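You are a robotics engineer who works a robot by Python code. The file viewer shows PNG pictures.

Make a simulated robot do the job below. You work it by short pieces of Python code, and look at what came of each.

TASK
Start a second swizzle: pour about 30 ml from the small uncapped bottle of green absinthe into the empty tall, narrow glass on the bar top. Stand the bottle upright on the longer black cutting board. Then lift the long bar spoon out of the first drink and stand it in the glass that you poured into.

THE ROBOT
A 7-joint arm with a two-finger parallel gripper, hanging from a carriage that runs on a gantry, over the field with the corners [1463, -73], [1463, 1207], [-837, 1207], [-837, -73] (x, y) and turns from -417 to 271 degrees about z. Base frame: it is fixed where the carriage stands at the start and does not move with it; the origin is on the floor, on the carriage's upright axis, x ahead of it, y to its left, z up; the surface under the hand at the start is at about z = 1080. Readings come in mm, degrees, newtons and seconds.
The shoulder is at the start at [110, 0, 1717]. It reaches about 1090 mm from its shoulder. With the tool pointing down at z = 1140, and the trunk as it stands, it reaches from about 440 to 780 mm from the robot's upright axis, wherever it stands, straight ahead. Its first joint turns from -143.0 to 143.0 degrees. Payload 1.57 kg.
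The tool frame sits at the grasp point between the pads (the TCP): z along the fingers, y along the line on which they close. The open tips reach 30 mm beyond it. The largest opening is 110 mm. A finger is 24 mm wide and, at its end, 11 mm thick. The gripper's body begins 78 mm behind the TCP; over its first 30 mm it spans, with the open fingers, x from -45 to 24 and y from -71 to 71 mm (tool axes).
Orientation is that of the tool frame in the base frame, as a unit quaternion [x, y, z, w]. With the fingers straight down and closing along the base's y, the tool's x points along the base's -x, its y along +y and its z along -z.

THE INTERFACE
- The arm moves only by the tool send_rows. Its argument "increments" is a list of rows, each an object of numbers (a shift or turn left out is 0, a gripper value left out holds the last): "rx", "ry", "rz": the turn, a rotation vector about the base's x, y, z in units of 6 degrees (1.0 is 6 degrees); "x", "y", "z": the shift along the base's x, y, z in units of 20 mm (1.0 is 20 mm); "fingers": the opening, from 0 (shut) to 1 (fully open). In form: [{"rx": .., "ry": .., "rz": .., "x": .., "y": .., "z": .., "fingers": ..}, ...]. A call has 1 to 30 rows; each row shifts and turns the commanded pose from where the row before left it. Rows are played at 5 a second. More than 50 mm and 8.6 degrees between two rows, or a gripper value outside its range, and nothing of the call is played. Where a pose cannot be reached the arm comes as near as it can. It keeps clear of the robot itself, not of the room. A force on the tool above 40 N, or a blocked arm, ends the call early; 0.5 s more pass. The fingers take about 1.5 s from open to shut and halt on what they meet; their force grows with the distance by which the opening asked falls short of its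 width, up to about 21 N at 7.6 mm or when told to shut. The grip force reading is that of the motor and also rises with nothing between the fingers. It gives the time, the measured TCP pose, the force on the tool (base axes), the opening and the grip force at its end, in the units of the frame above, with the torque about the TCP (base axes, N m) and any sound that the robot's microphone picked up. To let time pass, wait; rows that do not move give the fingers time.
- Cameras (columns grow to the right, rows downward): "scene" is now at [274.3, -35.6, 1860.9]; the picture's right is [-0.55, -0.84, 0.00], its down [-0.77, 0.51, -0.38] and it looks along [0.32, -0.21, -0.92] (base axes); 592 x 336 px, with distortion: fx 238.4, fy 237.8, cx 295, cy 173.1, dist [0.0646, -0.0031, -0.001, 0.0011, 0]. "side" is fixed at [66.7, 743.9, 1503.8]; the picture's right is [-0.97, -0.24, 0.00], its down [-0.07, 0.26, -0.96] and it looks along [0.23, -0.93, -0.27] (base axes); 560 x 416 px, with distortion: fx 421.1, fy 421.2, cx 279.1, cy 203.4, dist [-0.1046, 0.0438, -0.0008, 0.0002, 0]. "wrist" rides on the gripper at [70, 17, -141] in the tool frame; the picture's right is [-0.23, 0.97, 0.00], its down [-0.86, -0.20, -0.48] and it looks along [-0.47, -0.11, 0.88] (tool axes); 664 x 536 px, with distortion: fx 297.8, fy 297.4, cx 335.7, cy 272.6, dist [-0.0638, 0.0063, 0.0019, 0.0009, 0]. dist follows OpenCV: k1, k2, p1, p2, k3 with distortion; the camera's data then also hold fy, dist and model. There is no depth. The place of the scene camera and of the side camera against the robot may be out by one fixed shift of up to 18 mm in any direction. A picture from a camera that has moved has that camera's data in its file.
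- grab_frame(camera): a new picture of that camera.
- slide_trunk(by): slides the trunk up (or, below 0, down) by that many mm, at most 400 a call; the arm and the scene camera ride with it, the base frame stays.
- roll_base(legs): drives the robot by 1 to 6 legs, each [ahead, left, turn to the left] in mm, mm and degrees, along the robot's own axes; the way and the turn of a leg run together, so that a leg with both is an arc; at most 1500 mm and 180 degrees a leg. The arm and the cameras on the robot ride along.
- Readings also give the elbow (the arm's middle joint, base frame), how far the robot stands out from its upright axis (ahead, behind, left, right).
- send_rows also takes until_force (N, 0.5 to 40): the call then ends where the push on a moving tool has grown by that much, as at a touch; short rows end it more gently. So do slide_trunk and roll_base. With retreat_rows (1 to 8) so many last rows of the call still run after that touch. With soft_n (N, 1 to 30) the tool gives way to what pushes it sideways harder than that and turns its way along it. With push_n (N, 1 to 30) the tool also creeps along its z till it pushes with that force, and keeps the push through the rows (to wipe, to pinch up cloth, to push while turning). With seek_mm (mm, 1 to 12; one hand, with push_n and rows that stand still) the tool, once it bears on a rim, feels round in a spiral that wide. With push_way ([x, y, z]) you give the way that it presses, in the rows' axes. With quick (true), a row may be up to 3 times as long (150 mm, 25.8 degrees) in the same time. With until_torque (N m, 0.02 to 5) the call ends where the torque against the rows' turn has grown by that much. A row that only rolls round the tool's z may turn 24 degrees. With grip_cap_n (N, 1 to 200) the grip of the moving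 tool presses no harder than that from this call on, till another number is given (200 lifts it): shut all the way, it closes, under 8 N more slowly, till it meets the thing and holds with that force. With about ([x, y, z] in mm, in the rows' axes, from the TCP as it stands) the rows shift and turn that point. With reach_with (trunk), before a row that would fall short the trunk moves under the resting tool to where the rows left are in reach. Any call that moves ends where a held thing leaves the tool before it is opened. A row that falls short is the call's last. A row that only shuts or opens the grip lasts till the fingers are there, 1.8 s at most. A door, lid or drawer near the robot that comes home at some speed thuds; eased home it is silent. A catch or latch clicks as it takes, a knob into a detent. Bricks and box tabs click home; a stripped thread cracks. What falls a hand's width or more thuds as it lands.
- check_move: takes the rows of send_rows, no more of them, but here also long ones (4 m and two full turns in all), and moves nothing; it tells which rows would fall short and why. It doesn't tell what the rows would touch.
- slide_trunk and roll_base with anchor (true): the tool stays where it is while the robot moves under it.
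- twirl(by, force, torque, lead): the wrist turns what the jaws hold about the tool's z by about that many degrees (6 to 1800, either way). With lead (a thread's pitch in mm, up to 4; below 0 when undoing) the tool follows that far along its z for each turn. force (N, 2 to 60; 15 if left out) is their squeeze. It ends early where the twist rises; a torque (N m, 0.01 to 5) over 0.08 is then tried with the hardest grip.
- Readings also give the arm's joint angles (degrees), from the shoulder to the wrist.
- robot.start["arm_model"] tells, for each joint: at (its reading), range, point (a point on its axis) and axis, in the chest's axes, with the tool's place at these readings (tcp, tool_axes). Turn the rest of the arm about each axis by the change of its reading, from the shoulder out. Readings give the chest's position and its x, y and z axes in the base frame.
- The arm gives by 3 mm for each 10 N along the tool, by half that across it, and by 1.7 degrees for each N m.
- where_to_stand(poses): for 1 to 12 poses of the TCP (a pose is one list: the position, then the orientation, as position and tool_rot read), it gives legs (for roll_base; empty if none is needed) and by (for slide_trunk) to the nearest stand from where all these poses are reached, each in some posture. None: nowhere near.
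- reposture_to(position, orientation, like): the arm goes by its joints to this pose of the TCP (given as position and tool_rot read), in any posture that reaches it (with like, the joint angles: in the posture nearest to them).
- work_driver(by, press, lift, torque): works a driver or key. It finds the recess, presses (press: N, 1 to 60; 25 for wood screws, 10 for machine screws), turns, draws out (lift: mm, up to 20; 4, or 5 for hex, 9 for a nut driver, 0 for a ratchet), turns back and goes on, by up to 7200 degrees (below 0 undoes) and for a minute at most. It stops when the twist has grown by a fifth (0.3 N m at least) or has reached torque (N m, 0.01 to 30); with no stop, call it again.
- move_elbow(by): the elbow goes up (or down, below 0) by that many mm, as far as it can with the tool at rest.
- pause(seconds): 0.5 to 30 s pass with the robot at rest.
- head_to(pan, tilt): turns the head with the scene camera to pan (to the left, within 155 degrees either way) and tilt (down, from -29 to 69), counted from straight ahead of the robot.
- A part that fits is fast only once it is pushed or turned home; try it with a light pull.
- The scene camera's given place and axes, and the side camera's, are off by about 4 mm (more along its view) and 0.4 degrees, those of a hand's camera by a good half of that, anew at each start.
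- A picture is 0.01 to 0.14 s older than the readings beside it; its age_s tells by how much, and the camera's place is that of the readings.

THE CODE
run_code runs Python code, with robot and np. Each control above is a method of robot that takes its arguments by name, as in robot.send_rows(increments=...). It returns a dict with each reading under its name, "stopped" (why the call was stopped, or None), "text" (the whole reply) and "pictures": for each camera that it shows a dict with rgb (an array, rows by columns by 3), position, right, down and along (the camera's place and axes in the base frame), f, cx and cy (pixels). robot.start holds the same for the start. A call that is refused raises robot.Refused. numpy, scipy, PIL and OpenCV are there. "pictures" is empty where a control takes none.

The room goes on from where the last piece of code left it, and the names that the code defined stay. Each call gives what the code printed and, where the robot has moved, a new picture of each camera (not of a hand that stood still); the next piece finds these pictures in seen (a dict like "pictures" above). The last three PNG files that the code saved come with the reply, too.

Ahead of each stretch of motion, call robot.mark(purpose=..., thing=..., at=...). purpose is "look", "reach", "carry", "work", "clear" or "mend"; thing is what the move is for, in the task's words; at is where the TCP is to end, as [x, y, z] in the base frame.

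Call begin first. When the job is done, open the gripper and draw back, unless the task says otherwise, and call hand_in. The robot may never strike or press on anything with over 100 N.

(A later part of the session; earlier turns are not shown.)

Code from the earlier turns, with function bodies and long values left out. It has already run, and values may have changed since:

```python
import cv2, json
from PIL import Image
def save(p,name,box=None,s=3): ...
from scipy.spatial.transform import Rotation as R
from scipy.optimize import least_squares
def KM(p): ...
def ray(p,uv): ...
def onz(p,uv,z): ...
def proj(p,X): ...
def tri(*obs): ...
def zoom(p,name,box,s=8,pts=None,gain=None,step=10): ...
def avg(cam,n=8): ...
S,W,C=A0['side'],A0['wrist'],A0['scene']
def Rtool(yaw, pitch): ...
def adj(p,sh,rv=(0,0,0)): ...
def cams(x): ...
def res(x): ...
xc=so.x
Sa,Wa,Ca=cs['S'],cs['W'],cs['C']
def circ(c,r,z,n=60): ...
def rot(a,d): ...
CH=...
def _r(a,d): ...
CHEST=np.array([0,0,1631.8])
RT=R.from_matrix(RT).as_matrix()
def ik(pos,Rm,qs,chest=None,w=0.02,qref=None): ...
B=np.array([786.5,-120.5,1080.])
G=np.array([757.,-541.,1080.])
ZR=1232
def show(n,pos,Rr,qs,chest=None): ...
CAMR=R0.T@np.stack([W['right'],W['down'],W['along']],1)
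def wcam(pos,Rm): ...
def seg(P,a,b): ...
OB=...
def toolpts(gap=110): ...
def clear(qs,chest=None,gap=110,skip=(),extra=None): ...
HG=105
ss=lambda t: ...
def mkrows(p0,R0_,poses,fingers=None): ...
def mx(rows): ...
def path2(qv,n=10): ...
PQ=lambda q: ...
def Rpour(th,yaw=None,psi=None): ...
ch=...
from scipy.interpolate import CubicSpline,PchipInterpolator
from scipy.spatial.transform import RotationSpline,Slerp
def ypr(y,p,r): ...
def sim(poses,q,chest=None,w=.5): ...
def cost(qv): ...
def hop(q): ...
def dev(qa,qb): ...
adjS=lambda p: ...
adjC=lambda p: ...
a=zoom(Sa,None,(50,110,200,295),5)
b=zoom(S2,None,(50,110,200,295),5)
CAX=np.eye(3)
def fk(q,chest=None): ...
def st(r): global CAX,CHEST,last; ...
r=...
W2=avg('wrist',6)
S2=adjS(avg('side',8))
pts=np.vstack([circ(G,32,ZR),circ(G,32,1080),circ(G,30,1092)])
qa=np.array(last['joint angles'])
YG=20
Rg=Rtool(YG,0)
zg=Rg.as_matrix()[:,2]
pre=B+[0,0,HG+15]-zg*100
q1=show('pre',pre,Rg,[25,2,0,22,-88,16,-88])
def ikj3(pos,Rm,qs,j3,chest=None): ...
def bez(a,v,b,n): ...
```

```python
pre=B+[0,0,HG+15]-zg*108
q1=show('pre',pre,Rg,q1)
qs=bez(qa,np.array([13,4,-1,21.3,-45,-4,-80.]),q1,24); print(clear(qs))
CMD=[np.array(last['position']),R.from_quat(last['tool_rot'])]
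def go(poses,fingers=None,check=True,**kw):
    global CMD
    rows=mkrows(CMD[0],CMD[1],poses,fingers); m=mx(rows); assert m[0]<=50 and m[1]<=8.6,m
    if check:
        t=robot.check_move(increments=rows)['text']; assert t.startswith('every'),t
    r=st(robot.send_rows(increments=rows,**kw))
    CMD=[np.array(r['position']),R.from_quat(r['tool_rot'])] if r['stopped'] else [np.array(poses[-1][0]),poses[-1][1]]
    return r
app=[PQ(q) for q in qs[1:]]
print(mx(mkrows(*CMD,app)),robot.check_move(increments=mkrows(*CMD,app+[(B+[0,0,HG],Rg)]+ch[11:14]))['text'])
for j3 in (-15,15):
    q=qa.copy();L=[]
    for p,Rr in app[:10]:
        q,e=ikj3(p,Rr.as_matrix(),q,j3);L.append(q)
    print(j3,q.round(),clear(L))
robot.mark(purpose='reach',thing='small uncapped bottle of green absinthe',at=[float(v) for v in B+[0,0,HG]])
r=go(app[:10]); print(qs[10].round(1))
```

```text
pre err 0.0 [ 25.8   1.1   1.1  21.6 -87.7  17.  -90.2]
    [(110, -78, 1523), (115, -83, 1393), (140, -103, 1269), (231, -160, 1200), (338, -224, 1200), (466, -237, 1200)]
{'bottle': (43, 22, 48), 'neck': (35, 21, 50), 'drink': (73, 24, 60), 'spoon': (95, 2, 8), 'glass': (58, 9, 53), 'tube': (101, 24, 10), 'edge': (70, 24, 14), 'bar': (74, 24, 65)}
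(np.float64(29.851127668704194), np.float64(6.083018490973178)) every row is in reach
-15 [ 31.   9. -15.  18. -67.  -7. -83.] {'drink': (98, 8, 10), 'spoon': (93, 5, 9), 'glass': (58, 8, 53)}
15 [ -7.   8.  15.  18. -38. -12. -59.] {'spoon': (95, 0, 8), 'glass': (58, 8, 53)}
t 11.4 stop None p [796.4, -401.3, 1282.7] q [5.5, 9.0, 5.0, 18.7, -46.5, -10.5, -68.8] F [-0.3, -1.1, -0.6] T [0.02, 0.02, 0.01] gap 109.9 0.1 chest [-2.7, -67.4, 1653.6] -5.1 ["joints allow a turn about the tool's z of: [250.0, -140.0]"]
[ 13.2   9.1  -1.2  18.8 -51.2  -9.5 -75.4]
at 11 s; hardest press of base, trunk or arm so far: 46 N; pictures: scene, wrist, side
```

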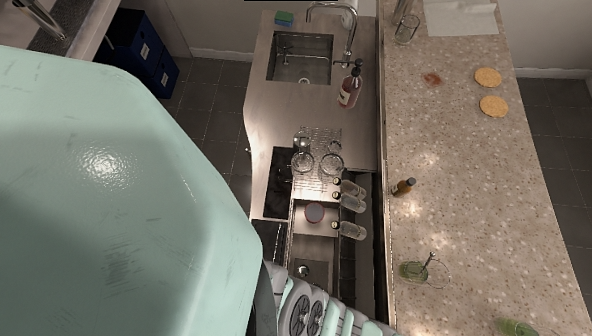

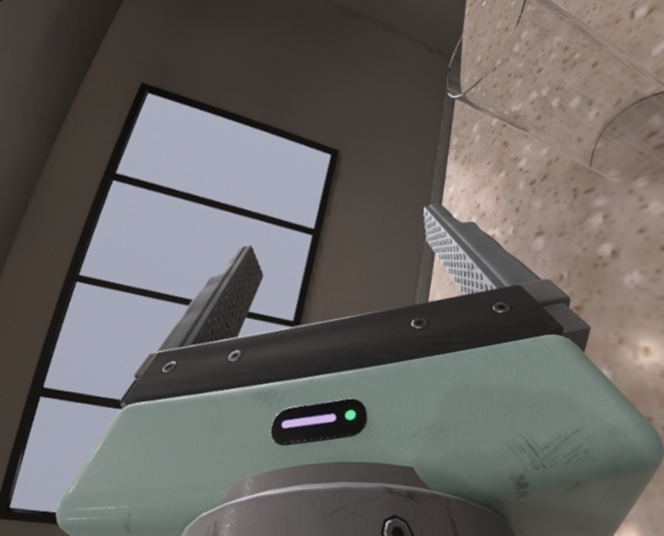

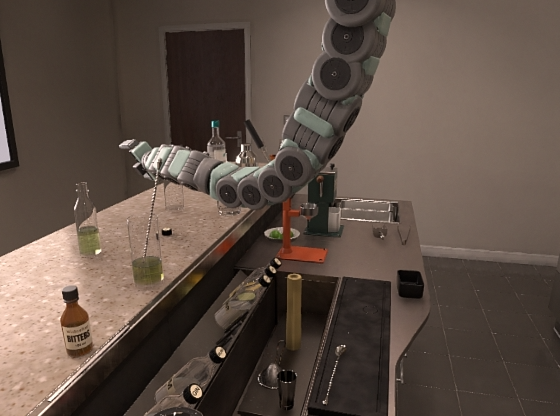

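```python
W3=avg('wrist',5)
def margins(poses,j3s=(-15,0,15,30),qseed=None,**kw):
    worst={}
    for j3 in j3s:
        q=np.array(last['joint angles'] if qseed is None else qseed);L=[]
        for p,Rr in poses:
            q,e=ikj3(p,Rr.as_matrix(),q,j3)
            if e<2: L.append(q)
        c=clear(L,**kw); print(j3,len(L),q.round(),c)
        for n,v in c.items(): worst[n]=min(worst.get(n,999),v[0])
    return worst
w=margins(app[10:])
assert min(w.values())>25,w
r=go(app[10:]); print(qs[-1].round(1))
```

```text
-15 14 [  49.   -1.  -15.   22.   61.  -24. -275.] {'bottle': (43, 11, 48), 'neck': (35, 10, 50), 'drink': (73, 13, 60), 'spoon': (100, 13, 55), 'glass': (65, 0, 53), 'edge': (70, 13, 14), 'bar': (74, 13, 65)}
0 14 [ 27.   1.   0.  22. -90.  17. -90.] {'bottle': (43, 11, 48), 'neck': (35, 10, 50), 'drink': (73, 13, 60), 'spoon': (100, 13, 55), 'glass': (65, 0, 53), 'tube': (102, 13, 10), 'edge': (70, 13, 14), 'bar': (74, 13, 65)}
15 14 [   4.    0.   15.   20. -231.  -11.   80.] {'bottle': (43, 11, 48), 'neck': (35, 10, 50), 'drink': (73, 13, 60), 'spoon': (100, 13, 55), 'glass': (65, 0, 53), 'tube': (104, 13, 10), 'edge': (70, 13, 14), 'bar': (74, 13, 65)}
30 14 [ -28.   -4.   30.   17. -152.   -9.   35.] {'bottle': (43, 11, 48), 'neck': (35, 10, 50), 'drink': (73, 13, 60), 'spoon': (100, 13, 55), 'glass': (65, 0, 53), 'edge': (70, 13, 14), 'bar': (74, 13, 65)}
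t 14.8 stop None p [685.7, -157.9, 1200.7] q [23.6, 1.1, 2.4, 21.5, -84.6, 16.3, -90.9] F [0.3, 0.3, -0.4] T [0.01, 0.01, -0.01] gap 109.9 0.1 chest [-2.7, -67.4, 1654.0] -5.1 ["joints allow a turn about the tool's z of: [340.0, -80.0]"]
[ 25.8   1.1   1.1  21.6 -87.7  17.  -90.2]
at 15 s; hardest press of base, trunk or arm so far: 46 N; pictures: scene, wrist, side
```

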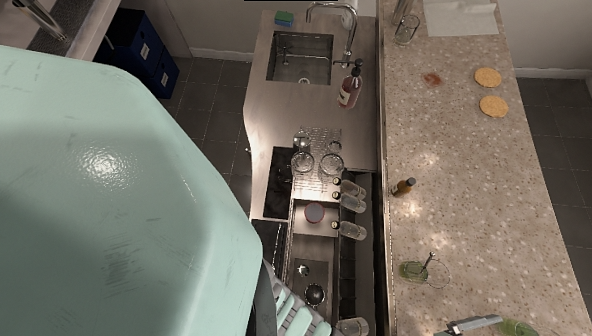

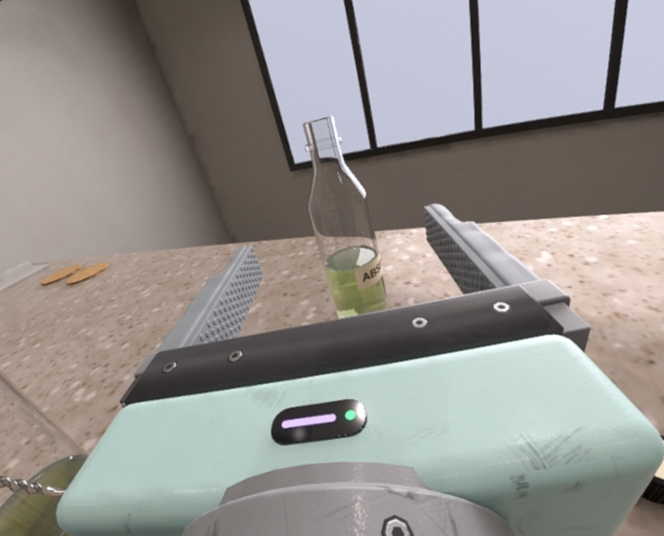

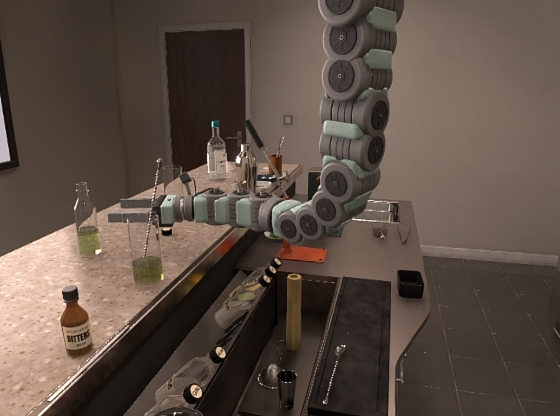

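```python
W4=avg('wrist',8)
def rect(p,O,ax,name=None,ur=(-45,45),vr=(-10,200),s=5,gain=1,mark=None):
    # plane through O holding axis ax, facing the camera; u right, v along ax
    ax=np.array(ax,float); v=O-p['position']; n=v-ax*(v@ax); n/=np.linalg.norm(n); u=np.cross(n,ax)
    U,V=np.meshgrid(np.arange(ur[0],ur[1],1/s),np.arange(vr[1],vr[0],-1/s))
    X=O+U[...,None]*u+V[...,None]*ax
    uv=fproj(p,X.reshape(-1,3)).reshape(*U.shape,2).astype(np.float32)
    a=cv2.remap(p['rgb'],uv[...,0],uv[...,1],cv2.INTER_CUBIC).astype(float)
    if gain!=1: a=(a-a.mean())*gain+128
    a=np.clip(a,0,255).astype(np.uint8).copy()
    for t in range(int(np.ceil(vr[0]/10)*10),int(vr[1]),10):
        y=int(round((vr[1]-t)*s)); cv2.line(a,(0,y),(10,y),(255,0,0),1); cv2.putText(a,str(t),(12,y+4),0,.4,(255,0,0),1)
    for t in range(int(np.ceil(ur[0]/10)*10),int(ur[1]),10):
        x=int(round((t-ur[0])*s)); cv2.line(a,(x,0),(x,10),(255,0,0),1); cv2.putText(a,str(t),(x-10,22),0,.4,(255,0,0),1)
    if mark is not None:
        d=mark-p['position']; Y=p['position']+d*((v@n)/(d@n))[:,None]-O
        for y in Y: cv2.circle(a,(int(round((y@u-ur[0])*s)),int(round((vr[1]-y@ax)*s))),1,(255,0,255),-1)
    if name: Image.fromarray(a).save(name)
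    return a
def fproj(p,X):
    X=X-p['position']; z=X@p['along']; x=X@p['right']/z; y=X@p['down']/z; k1,k2,p1,p2,_=p['dist']; r2=x*x+y*y; f=1+k1*r2+k2*r2*r2
    return np.stack([p['f']*(x*f+2*p1*x*y+p2*(r2+2*x*x))+p['cx'],p['fy']*(y*f+p1*(r2+2*y*y)+2*p2*x*y)+p['cy']],1)
rect(W4,B,[0,0,1],'a.png',ur=(-40,40),vr=(95,200),s=10,gain=1.3)
rect(W4,B,[0,0,1],'b.png',ur=(-40,40),vr=(-10,100),s=10,gain=1.3)
zoom(W3,'c.png',(435,0,664,190),5,gain=1.8,pts=proj(W3,pts))
print(W4['position'])
```

```text
[ 559.3 -221.5 1268.8]
at 15 s; hardest press of base, trunk or arm so far: 46 N; pictures: a.png, b.png, c.png
```

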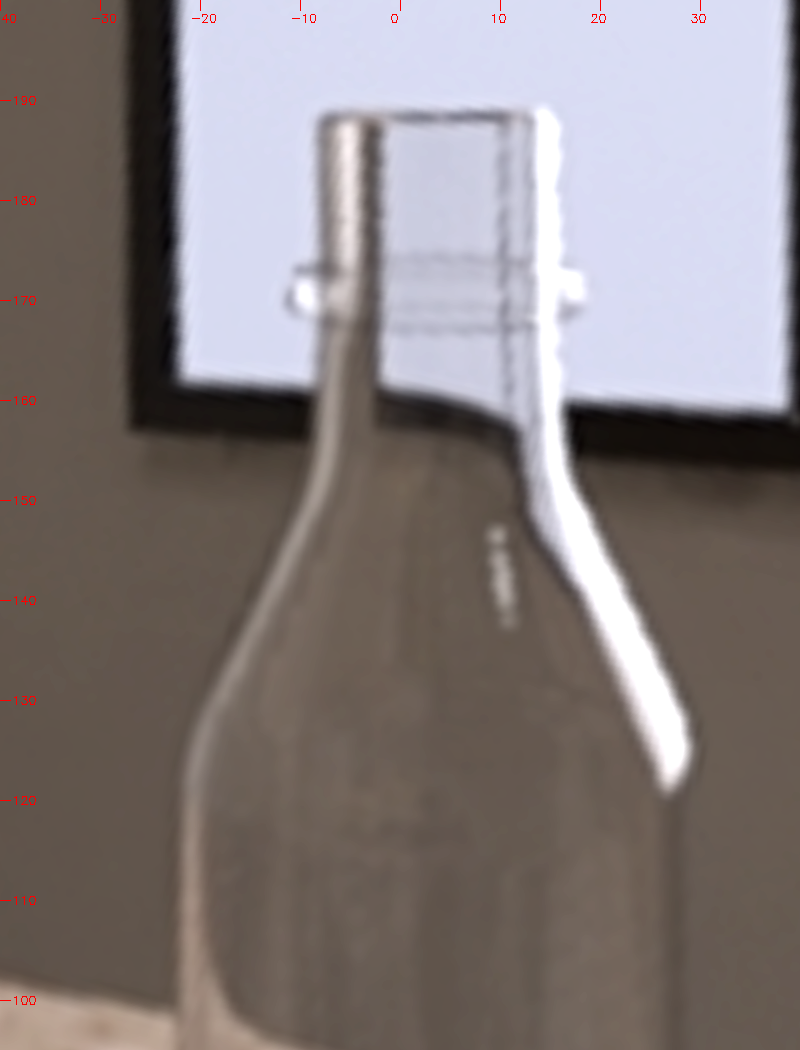

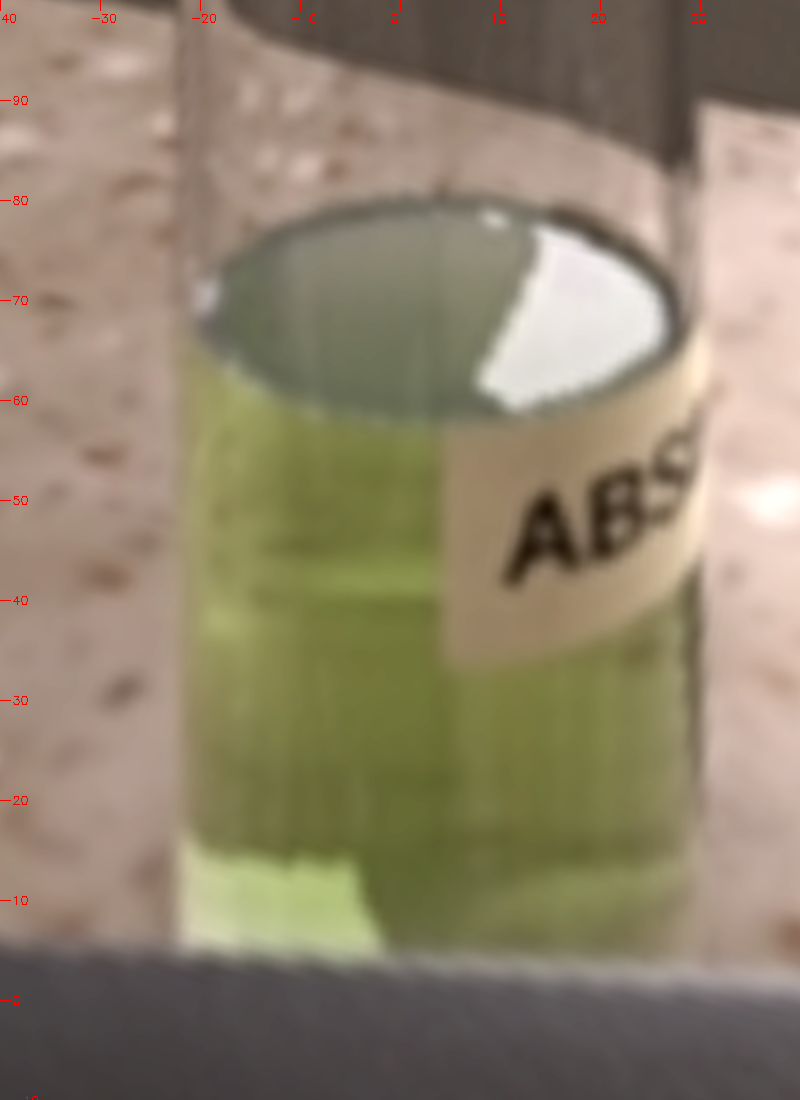

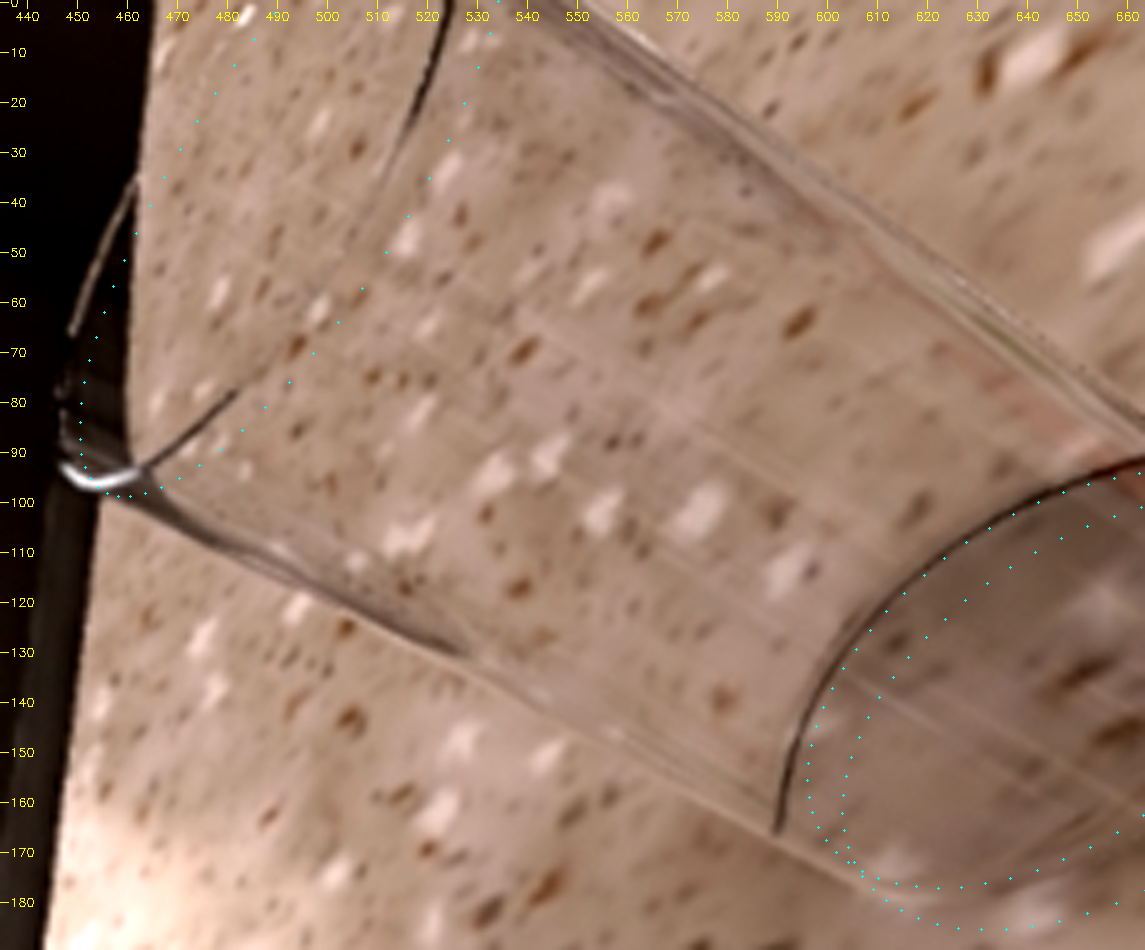

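```python
rimobs=[(W,[(85,236),(88,247),(96.8,258),(106,263.7),(116,265.1),(125,262.8),(131.5,252),(129,240),(121,229),(110,222.8),(100,221.6),(88,226)]),
(W2,[(308,53.5),(316,56),(322,62.5),(326.5,72),(328.6,86),(327.3,101),(323.5,114),(317,125.5),(309,130.6),(297,131.2),(290,126),(284,115),(281.5,100),(283,84),(287.5,70),(295,60)]),
(W3,[(523.8,0),(520,14),(516,25),(481.7,78),(472,86.7),(462,94),(454,96.5),(447.2,92.5),(449,66),(453.5,52),(461,37)])]
def adjW(p,x=None):
    x=xw if x is None else x
    M=np.stack([p['right'],p['down'],p['along']],1); return adj(p,M@x[:3],x[3:6])
Rm4=R.from_quat(last['tool_rot']).as_matrix(); p4=np.array(last['position'])
v=B-W4['position'];v[2]=0;v/=np.linalg.norm(v);u4=np.cross(v,[0,0,1])
m4=proj(W4,B+u4*3.7+[0,0,188.4])[0]; b4=proj(W4,B+u4*4.0+[0,0,20])[0]
def res(x):
    r=[x[:3]/1.5,x[3:6]/.2]
    for p,uvs in rimobs:
        pa=adjW(p,x); c=fproj(pa,circ(x[6:8],x[9],x[8],1500))
        for uv in uvs:
            i=np.linalg.norm(c-uv,axis=1).argmin(); t=c[(i+1)%1500]-c[i-1]; t/=np.linalg.norm(t); d=uv-c[i]; r.append([(d[0]*t[1]-d[1]*t[0])/1.0])
    r.append((proj(adjW(W,x),x[10:13])[0]-(438.4,196.5))/.5); r.append((proj(adjW(W4,x),x[10:13])[0]-m4)/.5)
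    r.append((proj(adjW(W,x),[x[10],x[11],1080])[0]-(404,167.5))/1.5)
    r.append((proj(adjW(W4,x),[x[10],x[11],x[13]])[0]-b4)/.5)
    for y,uv in((55,(424.2,206.5)),(-55,(250.7,245.7))): r.append((proj(adjW(W4,x),p4+Rm4@[12,y,30])[0]-uv)/np.array([1.,2.]))
    return np.concatenate(r)
so=least_squares(res,np.r_[np.zeros(6),757,-541,1232,31,787,-122,1268,1100]); xw=so.x; print(xw.round(2),so.cost,so.fun[-12:].round(1))
Wc=adjW(W4)
zoom(Wc,'a.png',(200,190,500,320),4,pts=proj(Wc,[p4+Rm4@[x,y,30] for x in(-12,12) for y in(-66,-55,55,66)]))
```

```text
[-1.39000e+00 -1.95000e+00 -4.29000e+00 -5.50000e-01 -2.20000e-01
 -1.90000e-01  7.59320e+02 -5.46150e+02  1.23627e+03  3.20900e+01
  7.85460e+02 -1.22540e+02  1.27029e+03  1.10027e+03] 25.570878645647213 [ 0.2  0.1  0.4 -0.1 -0.2 -0.6 -0.5  0.1 -1.1 -1.1 -1.8 -1.6]
at 15 s; hardest press of base, trunk or arm so far: 46 N; pictures: a.png
```

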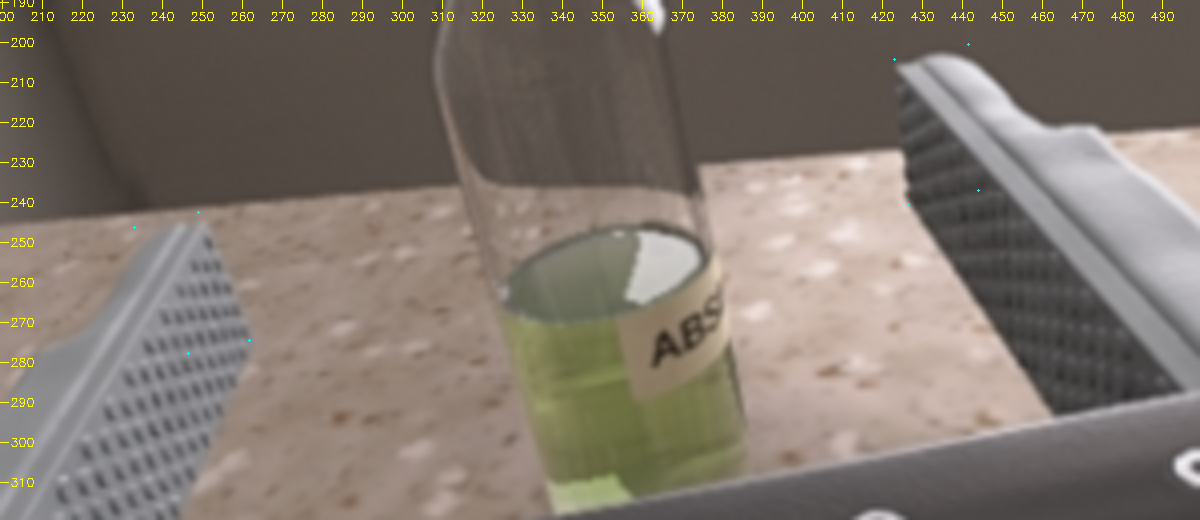

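```python
np.set_printoptions(suppress=True,linewidth=160)
def res(x):
    r=[x[:3]/np.array([1.5,1.5,3]),x[3:6]/.25,(x[14:16]-[11,28])/3]
    for p,uvs in rimobs:
        pa=adjW(p,x); c=fproj(pa,circ(x[6:8],x[9],x[8],1500))
        for uv in uvs:
            i=np.linalg.norm(c-uv,axis=1).argmin(); t=c[(i+1)%1500]-c[i-1]; t/=np.linalg.norm(t); d=uv-c[i]; r.append([(d[0]*t[1]-d[1]*t[0])/1.5])
    r.append((proj(adjW(W,x),x[10:13])[0]-(438.4,196.5))/.5); r.append((proj(adjW(W4,x),x[10:13])[0]-m4)/.5)
    r.append((proj(adjW(W,x),[x[10],x[11],1080])[0]-(404,167.5))/1.5)
    r.append((proj(adjW(W4,x),[x[10],x[11],x[13]])[0]-b4)/.5)
    for y,uv in((55,(424.2,206.5)),(-55,(250.7,245.7))): r.append((proj(adjW(W4,x),p4+Rm4@[x[14],y,x[15]])[0]-uv)/1.)
    return np.concatenate(r)
so=least_squares(res,np.r_[np.zeros(6),757,-541,1232,31,787,-122,1268,1100,11,28]); xw=so.x; print(xw.round(2),so.cost,so.fun.round(1))
Wc=adjW(W4); B=np.array([xw[10],xw[11],1080.]); G=np.array([xw[6],xw[7],1080.]); ZR=xw[8]; HB=xw[12]-1080
rect(Wc,B,[0,0,1],'a.png',ur=(-40,40),vr=(0,200),s=7,gain=1.3,mark=np.vstack([circ(B,23.5,1149)]))
```

```text
[  -1.53    0.51   -3.63   -0.46   -0.07   -0.03  761.42 -546.85 1233.62   32.43  788.68 -121.31 1268.09 1095.43    8.07   29.12] 9.388103151094313 [-1.   0.3 -1.2 -1.8 -0.3 -0.1 -1.   0.4  0.4  0.4  0.1 -0.2  0.2  0.2  0.1 -0.1 -0.6 -0.4  0.1 -0.  -0.5 -0.1  0.3  0.4  0.6  0.8  0.7  0.5  1.2  0.9  0.5
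  0.  -0.2 -0.3 -0.6 -0.4  0.5  0.1 -0.3 -0.7 -0.5 -0.8 -1.  -0.7  0.3  0.   0.4  0.1  0.   0.2 -0.  -0.2 -0.2 -0.3  0.1 -0.6  0.5 -0.9 -0.4]
at 15 s; hardest press of base, trunk or arm so far: 46 N; pictures: a.png
```

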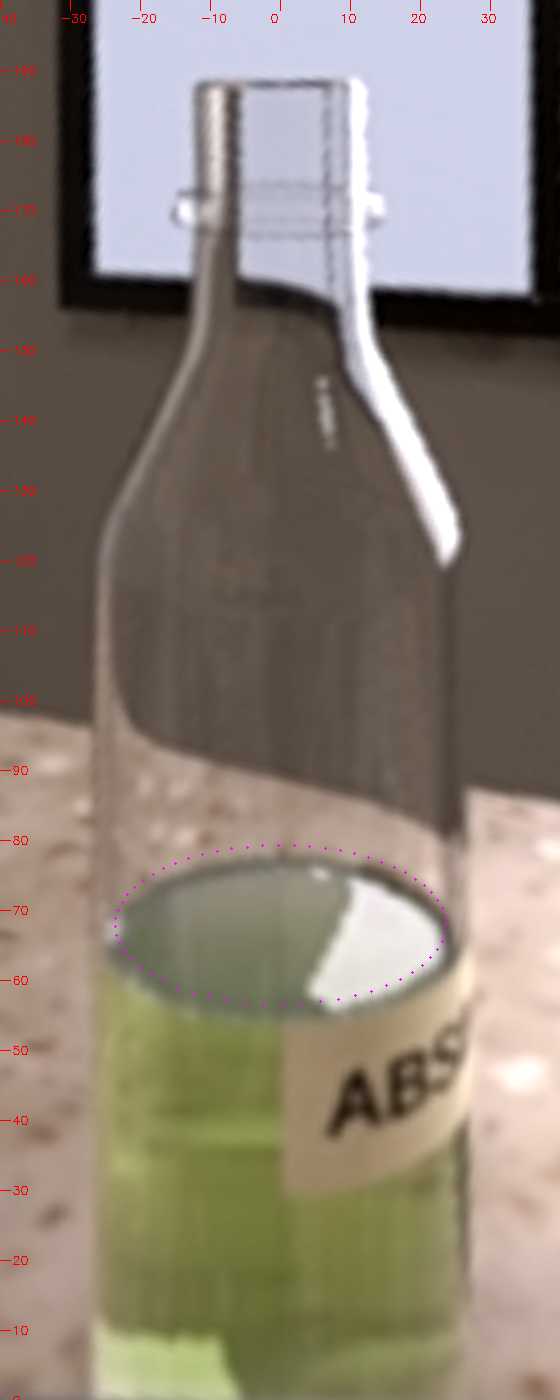

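```python
B=np.array([787.7,-121.8,1080.]); pg=B+[0,0,HG]
def line(p1,R1,n,ease=.6,p0=None,R0_=None):
    p0=CMD[0] if p0 is None else p0; R0_=CMD[1] if R0_ is None else R0_
    sl=Slerp([0,1],R.concatenate([R0_,R1])); t=np.linspace(0,1,n+1)[1:]; t=np.clip((1-ease)*t+ease*ss(t),0,1)
    return [(p0+(np.array(p1)-p0)*s,sl(s)) for s in t]
ps=line(pg,Rg,7)
r=go(ps+[ps[-1]],fingers=[1,.95,.9,.85,.8,.75,.7,0])
W5=adjW(avg('wrist',6))
rect(W5,B,[0,0,1],'a.png',ur=(-45,45),vr=(50,200),s=7,gain=1.2)
```

```text
t 18.1 stop None p [788.9, -123.4, 1185.1] q [20.0, 6.6, -2.5, 14.9, -83.3, 14.6, -105.6] F [-0.1, -0.3, -0.3] T [0.02, -0.06, 0.0] gap 52.1 21.6 chest [-2.7, -67.3, 1654.0] -5.1 ["joints allow a turn about the tool's z of: [280.0, -60.0]"]
at 18 s; hardest press of base, trunk or arm so far: 46 N; pictures: scene, wrist, side, a.png
```

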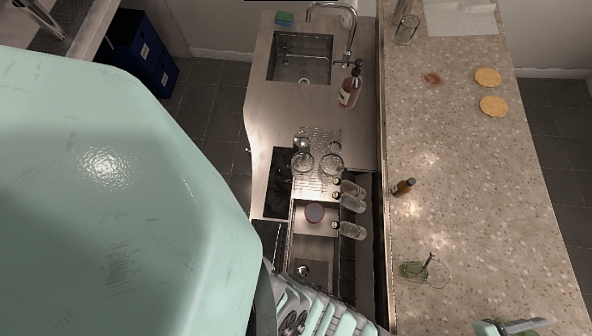

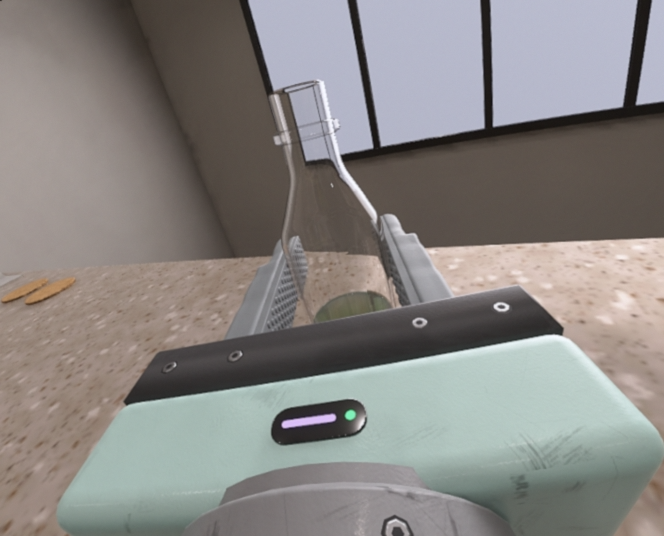

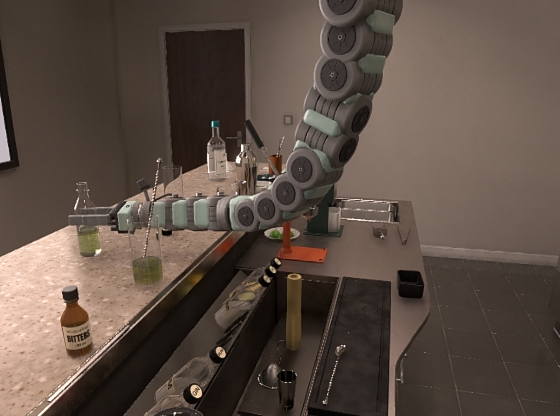

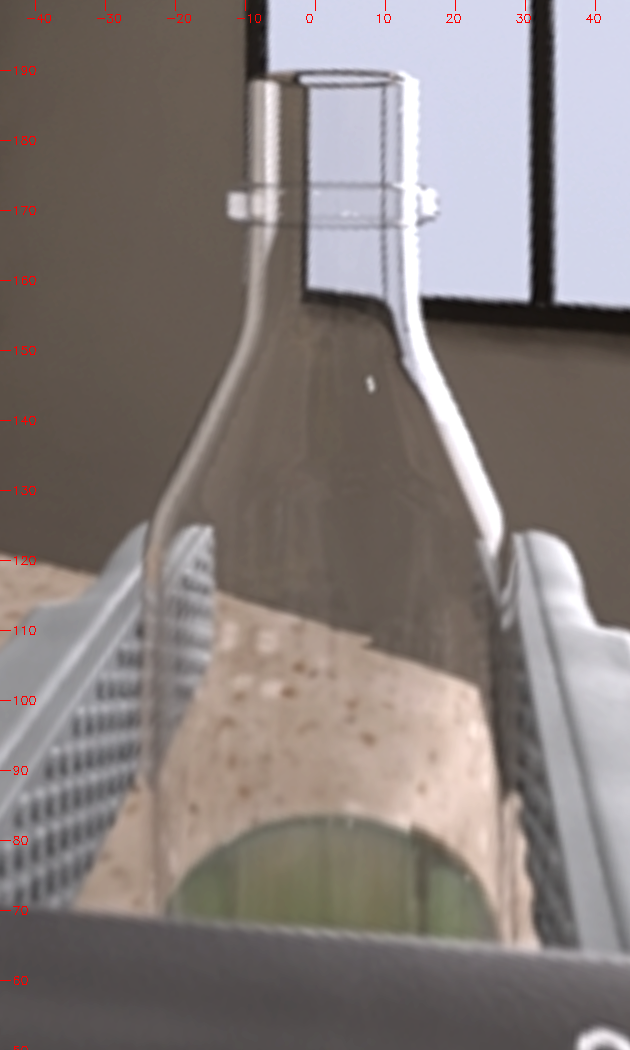

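```python
PZ=[5,118,122,128,140,150,156,189]; PR=[24.3,24.2,23.6,21.6,16,11.8,10.7,10]
zz=np.arange(5.25,189,.5); rr=np.interp(zz,PZ,PR)
def cap(th,head=0):
    t=np.radians(th); d=((189-zz)*np.cos(t)+head)/np.sin(t)-10; c=np.clip(d/rr,-1,1)
    return (rr**2*(np.arcsin(c)+np.pi/2+c*np.sqrt(1-c*c))).sum()*.5/1000
V0=(np.pi*rr**2)[zz<68].sum()*.5/1000; print('V0',V0)
for th in (78,80,82,83,84,85,86,87,88,89,90,91,92): print(th,[round(cap(th,h),1) for h in (0,1,2,3,4)])
YP=0;PSI=16
def ppose(th,dz,du=-4,psi=None):
    Rr=Rpour(th,psi=psi); u=R.from_euler('z',YP,degrees=True).apply([0,-1,0])
    return np.r_[G[:2],ZR+dz]+u*du-Rr.as_matrix()[:,0]*84,Rr
G=np.array([760.5,-546.5,1080.]);ZR=1234
pe,Re=ppose(76,38)
def spl(keys,n,ts=None,ease=.5):
    P=np.array([CMD[0]]+[k[0] for k in keys],float); Rs=R.concatenate([CMD[1]]+[k[1] for k in keys])
    ts=np.linspace(0,1,len(P)) if ts is None else np.array(ts,float)
    t=np.linspace(0,1,n+1)[1:]; t=np.clip((1-ease)*t+ease*ss(t),0,1)
    sp=PchipInterpolator(ts,P); rs=RotationSpline(ts,Rs); return [(sp(s),rs(s)) for s in t]
path=spl([(pg+[0,-12,35],Rg),([775,-290,1262],Rpour(18,yaw=10,psi=3)),(pe,Re)],24,ts=[0,.15,.52,1])
print(mx(mkrows(*CMD,path)))
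BP=np.array([(z-105,r*np.cos(a),r*np.sin(a)) for z,r in [(0,26),(60,26),(120,26),(130,23),(140,18),(150,14),(160,13),(170,15),(189,12)] for a in np.linspace(0,6.28,12,endpoint=False)])
OB['glass']=(G,G+[0,0,150],33)
w=margins(path+[ppose(90,27)],j3s=(-10,0,10),gap=52,skip=('bottle','neck'))
def gclear(poses,pts):
    o=[]
    for p,Rr in poses:
        X=p+Rr.apply(pts); d=np.hypot(np.maximum(np.linalg.norm(X[:,:2]-G[:2],axis=1)-33,0),np.maximum(X[:,2]-ZR,0)); o.append(int(d.min()))
    return o
print(gclear(path+[ppose(84,30),ppose(89,27)],BP))
print(robot.check_move(increments=mkrows(*CMD,path+[ppose(92,27)]))['text'])
p,Rr=ppose(88,27);print(proj(adjW(wcam(p,Rr.as_matrix())),[G+[0,0,14],G+[0,0,24]]))
```

```text
V0 116.60204669259866
78 [np.float64(206.4), np.float64(211.4), np.float64(216.3), np.float64(220.9), np.float64(225.3)]
80 [np.float64(187.5), np.float64(193.7), np.float64(199.8), np.float64(205.7), np.float64(211.3)]
82 [np.float64(163.5), np.float64(170.3), np.float64(177.2), np.float64(184.0), np.float64(190.6)]
83 [np.float64(150.6), np.float64(157.6), np.float64(164.6), np.float64(171.6), np.float64(178.6)]
84 [np.float64(137.3), np.float64(144.4), np.float64(151.5), np.float64(158.7), np.float64(165.9)]
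85 [np.float64(123.8), np.float64(131.0), np.float64(138.2), np.float64(145.4), np.float64(152.7)]
86 [np.float64(110.3), np.float64(117.4), np.float64(124.6), np.float64(131.9), np.float64(139.2)]
87 [np.float64(96.9), np.float64(103.9), np.float64(111.0), np.float64(118.3), np.float64(125.6)]
88 [np.float64(83.6), np.float64(90.5), np.float64(97.5), np.float64(104.7), np.float64(112.0)]
89 [np.float64(70.7), np.float64(77.3), np.float64(84.2), np.float64(91.3), np.float64(98.4)]
90 [np.float64(58.2), np.float64(64.6), np.float64(71.2), np.float64(78.1), np.float64(85.1)]
91 [np.float64(46.3), np.float64(52.3), np.float64(58.7), np.float64(65.3), np.float64(72.1)]
92 [np.float64(35.2), np.float64(40.8), np.float64(46.8), np.float64(53.1), np.float64(59.6)]
(np.float64(27.092279266339965), np.float64(6.333097983163486))
-10 25 [  55.   12.  -10.   16. -134.   19.   24.] {'drink': (90, 0, 70), 'spoon': (111, 0, 65), 'glass': (31, 23, 45), 'rocks': (63, 23, 74), 'handle': (116, 24, 13), 'edge': (58, 0, 12), 'bar': (61, 0, 13)}
0 25 [  42.   12.    0.   16. -120.   18.   28.] {'drink': (90, 0, 70), 'spoon': (111, 0, 65), 'glass': (31, 23, 45), 'rocks': (63, 23, 74), 'handle': (116, 24, 13), 'edge': (57, 0, 12), 'bar': (61, 0, 13)}
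10 25 [  28.   12.   10.   16. -105.   16.   29.] {'drink': (90, 0, 70), 'spoon': (111, 0, 65), 'glass': (31, 23, 45), 'rocks': (63, 23, 74), 'handle': (116, 24, 13), 'edge': (58, 0, 12), 'bar': (61, 0, 13)}
[366, 364, 361, 358, 353, 343, 328, 307, 283, 257, 231, 206, 185, 164, 144, 124, 103, 83, 66, 50, 38, 29, 23, 16, 13, 12]
every row is in reach
[[594.22594317  32.56801412]
 [580.59931901  34.08403265]]
at 18 s; hardest press of base, trunk or arm so far: 46 N; pictures: scene, wrist, side
```

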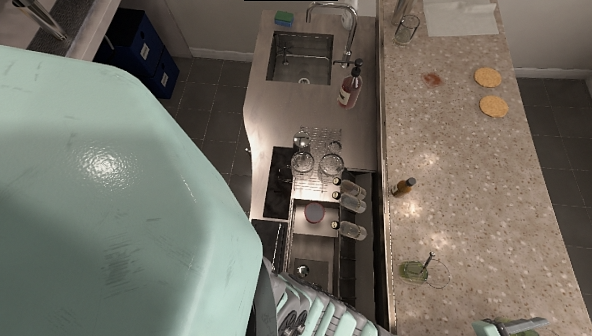

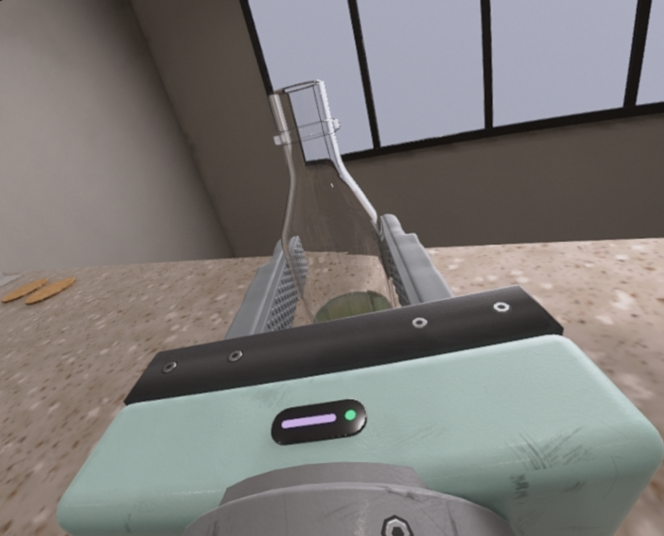

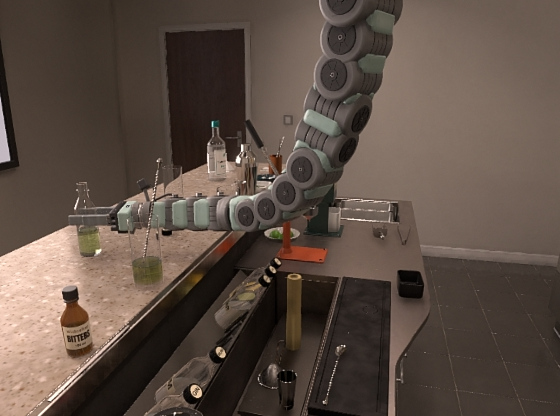

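```python
pe,Re=ppose(74,46)
path=spl([(pg+[0,-10,35],Rg),([775,-300,1266],Rpour(20,yaw=10,psi=4)),(pe,Re)],28,ts=[0,.15,.52,1],ease=.8)
print(gclear(path,BP))
robot.mark(purpose='carry',thing='small uncapped bottle of green absinthe',at=[float(v) for v in pe])
r=go(path)
W6=adjW(avg('wrist',6)); S6=adjS(avg('side',8))
pts=np.vstack([circ(G,32,ZR),circ(G,32,1080),circ(G,30.5,1094)])
zoom(W6,'a.png',(240,0,664,330),3,gain=1.5,pts=proj(W6,pts),step=20)
zoom(S6,'b.png',(120,130,240,225),9,pts=proj(S6,pts))
```

```text
[366, 366, 365, 363, 361, 357, 352, 341, 324, 302, 276, 249, 221, 197, 176, 157, 138, 120, 102, 85, 70, 58, 48, 40, 33, 27, 23, 20]
t 24.2 stop None p [761.2, -463.4, 1257.0] q [7.9, 10.5, 22.3, 13.5, -84.5, 12.5, 11.4] F [-0.2, 0.1, -3.0] T [-0.11, -0.02, 0.01] gap 52.1 20.7 chest [-2.9, -67.3, 1653.3] -5.1 ["joints allow a turn about the tool's z of: [180.0, -190.0]"]
at 24 s; hardest press of base, trunk or arm so far: 46 N; pictures: scene, wrist, side, a.png, b.png
```

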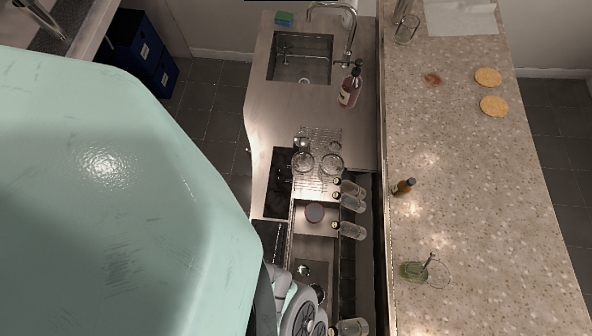

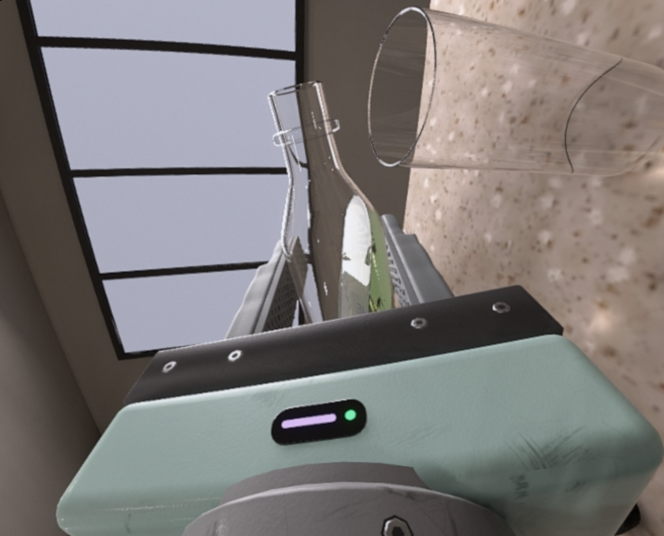

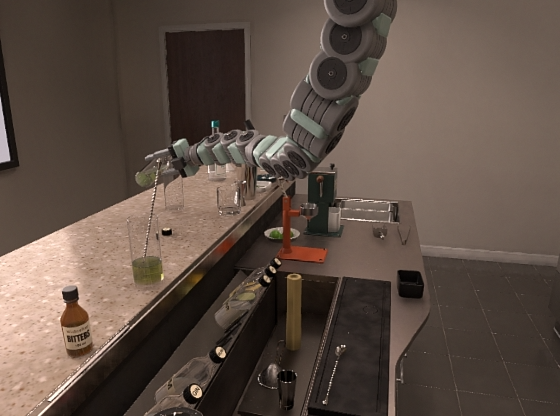

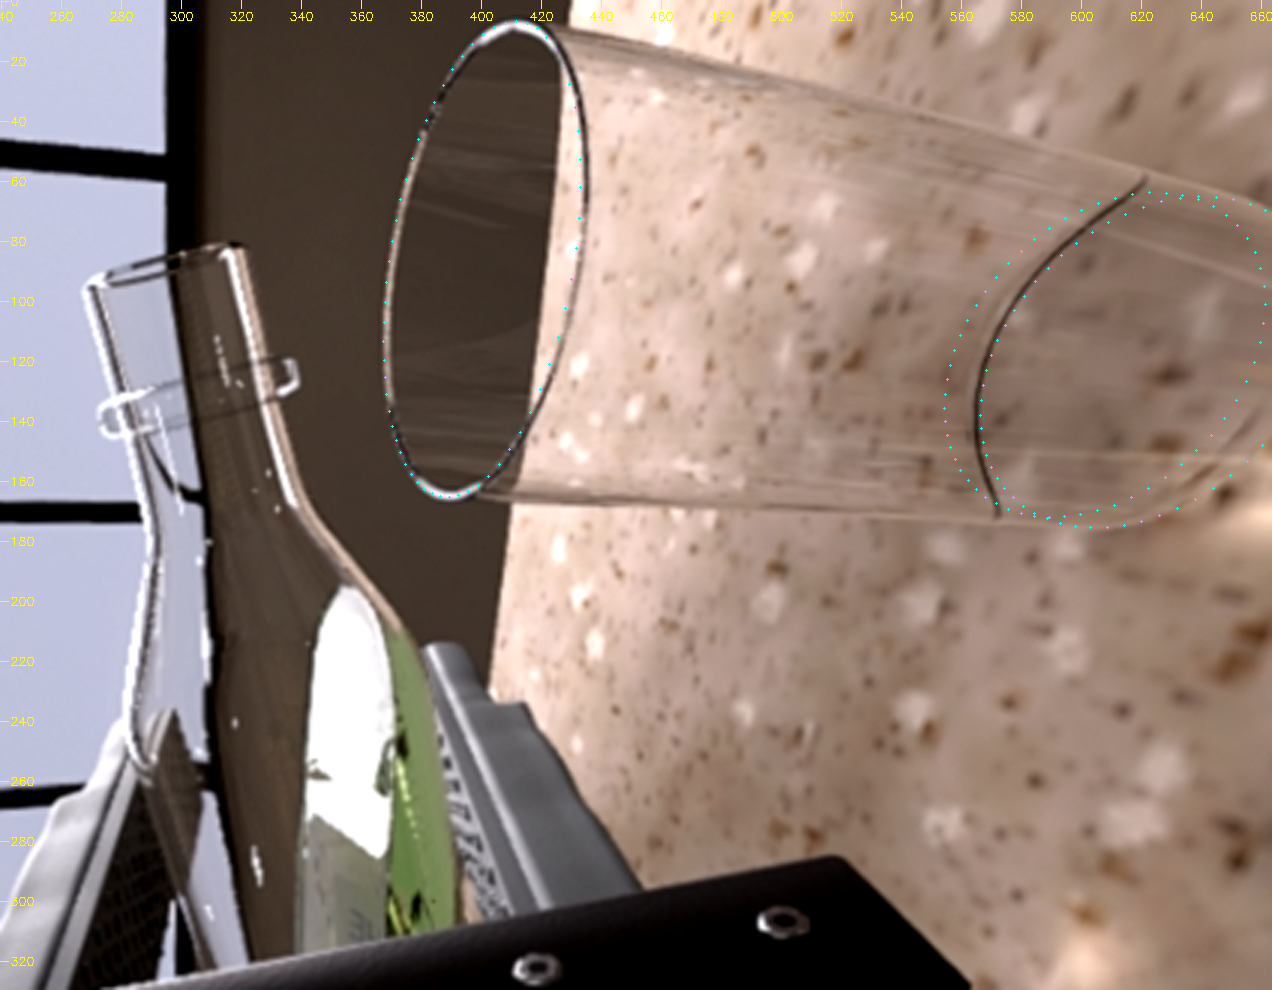

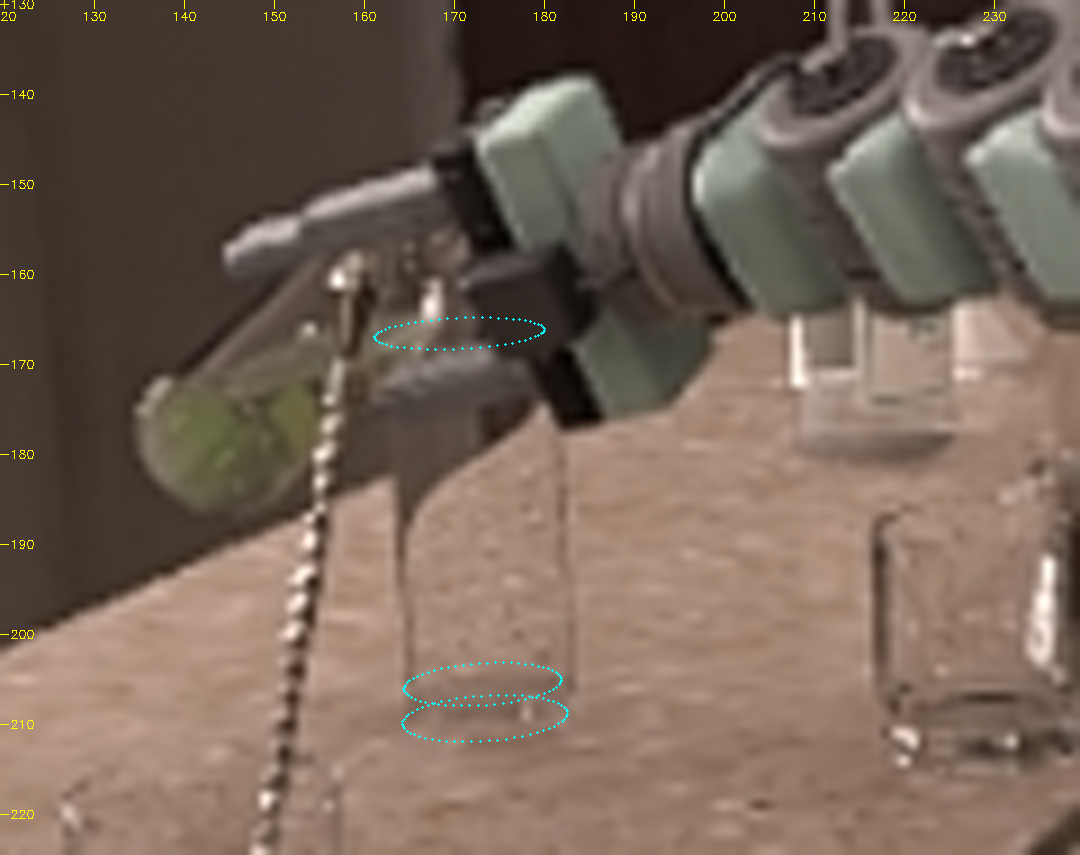

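```python
def tilt(p):
    M=np.stack([p['right'],p['down'],p['along']],1)@CAMR.T; return np.degrees(np.arccos(M[2,0]))
print(tilt(seen['wrist']), np.degrees(np.arccos(R.from_quat(last['tool_rot']).as_matrix()[2,0])))
ZS=np.arange(1120,1070,-.125)
def unwrap(p,r=30.5,span=50,far=True):
    v=G[:2]-p['position'][:2]; a0=np.arctan2(v[1],v[0])+(0 if far else np.pi); A,Z=np.meshgrid(a0+np.radians(np.linspace(span,-span,120)),ZS)
    X=np.stack([G[0]+r*np.cos(A),G[1]+r*np.sin(A),Z],-1); uv=fproj(p,X.reshape(-1,3)).reshape(*A.shape,2).astype(np.float32)
    return cv2.remap(p['rgb'],uv[...,0],uv[...,1],cv2.INTER_CUBIC)
def strips(ps,name,labels=None,**kw):
    L=[]
    for i,p in enumerate(ps):
        a=unwrap(p,**kw).copy()
        for t in range(1075,1120,5):
            y=int((1120-t)*8); cv2.line(a,(0,y),(8,y),(255,0,0),1); cv2.putText(a,str(t-1080),(10,y+4),0,.4,(255,0,0),1)
        if labels: cv2.putText(a,labels[i],(5,14),0,.45,(0,0,255),1)
        L.append(a)
    Image.fromarray(np.hstack(L)).save(name)
vs=[adjW(W),adjW(W2),adjW(W3),W6]
strips(vs,'a.png')
for p in vs:
    g=unwrap(p,span=25).astype(float).mean((1,2)); print(ZS[g.argmin()])
a=zoom(W5,None,(255,65,375,185),5);b=zoom(W6,None,(255,65,375,185),5);Image.fromarray(np.hstack([a,b])).save('b.png')
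```

```text
74.07408376774762 73.88915185822773
1083.5
1085.875
1085.0
1083.125
at 24 s; hardest press of base, trunk or arm so far: 46 N; pictures: a.png, b.png
```

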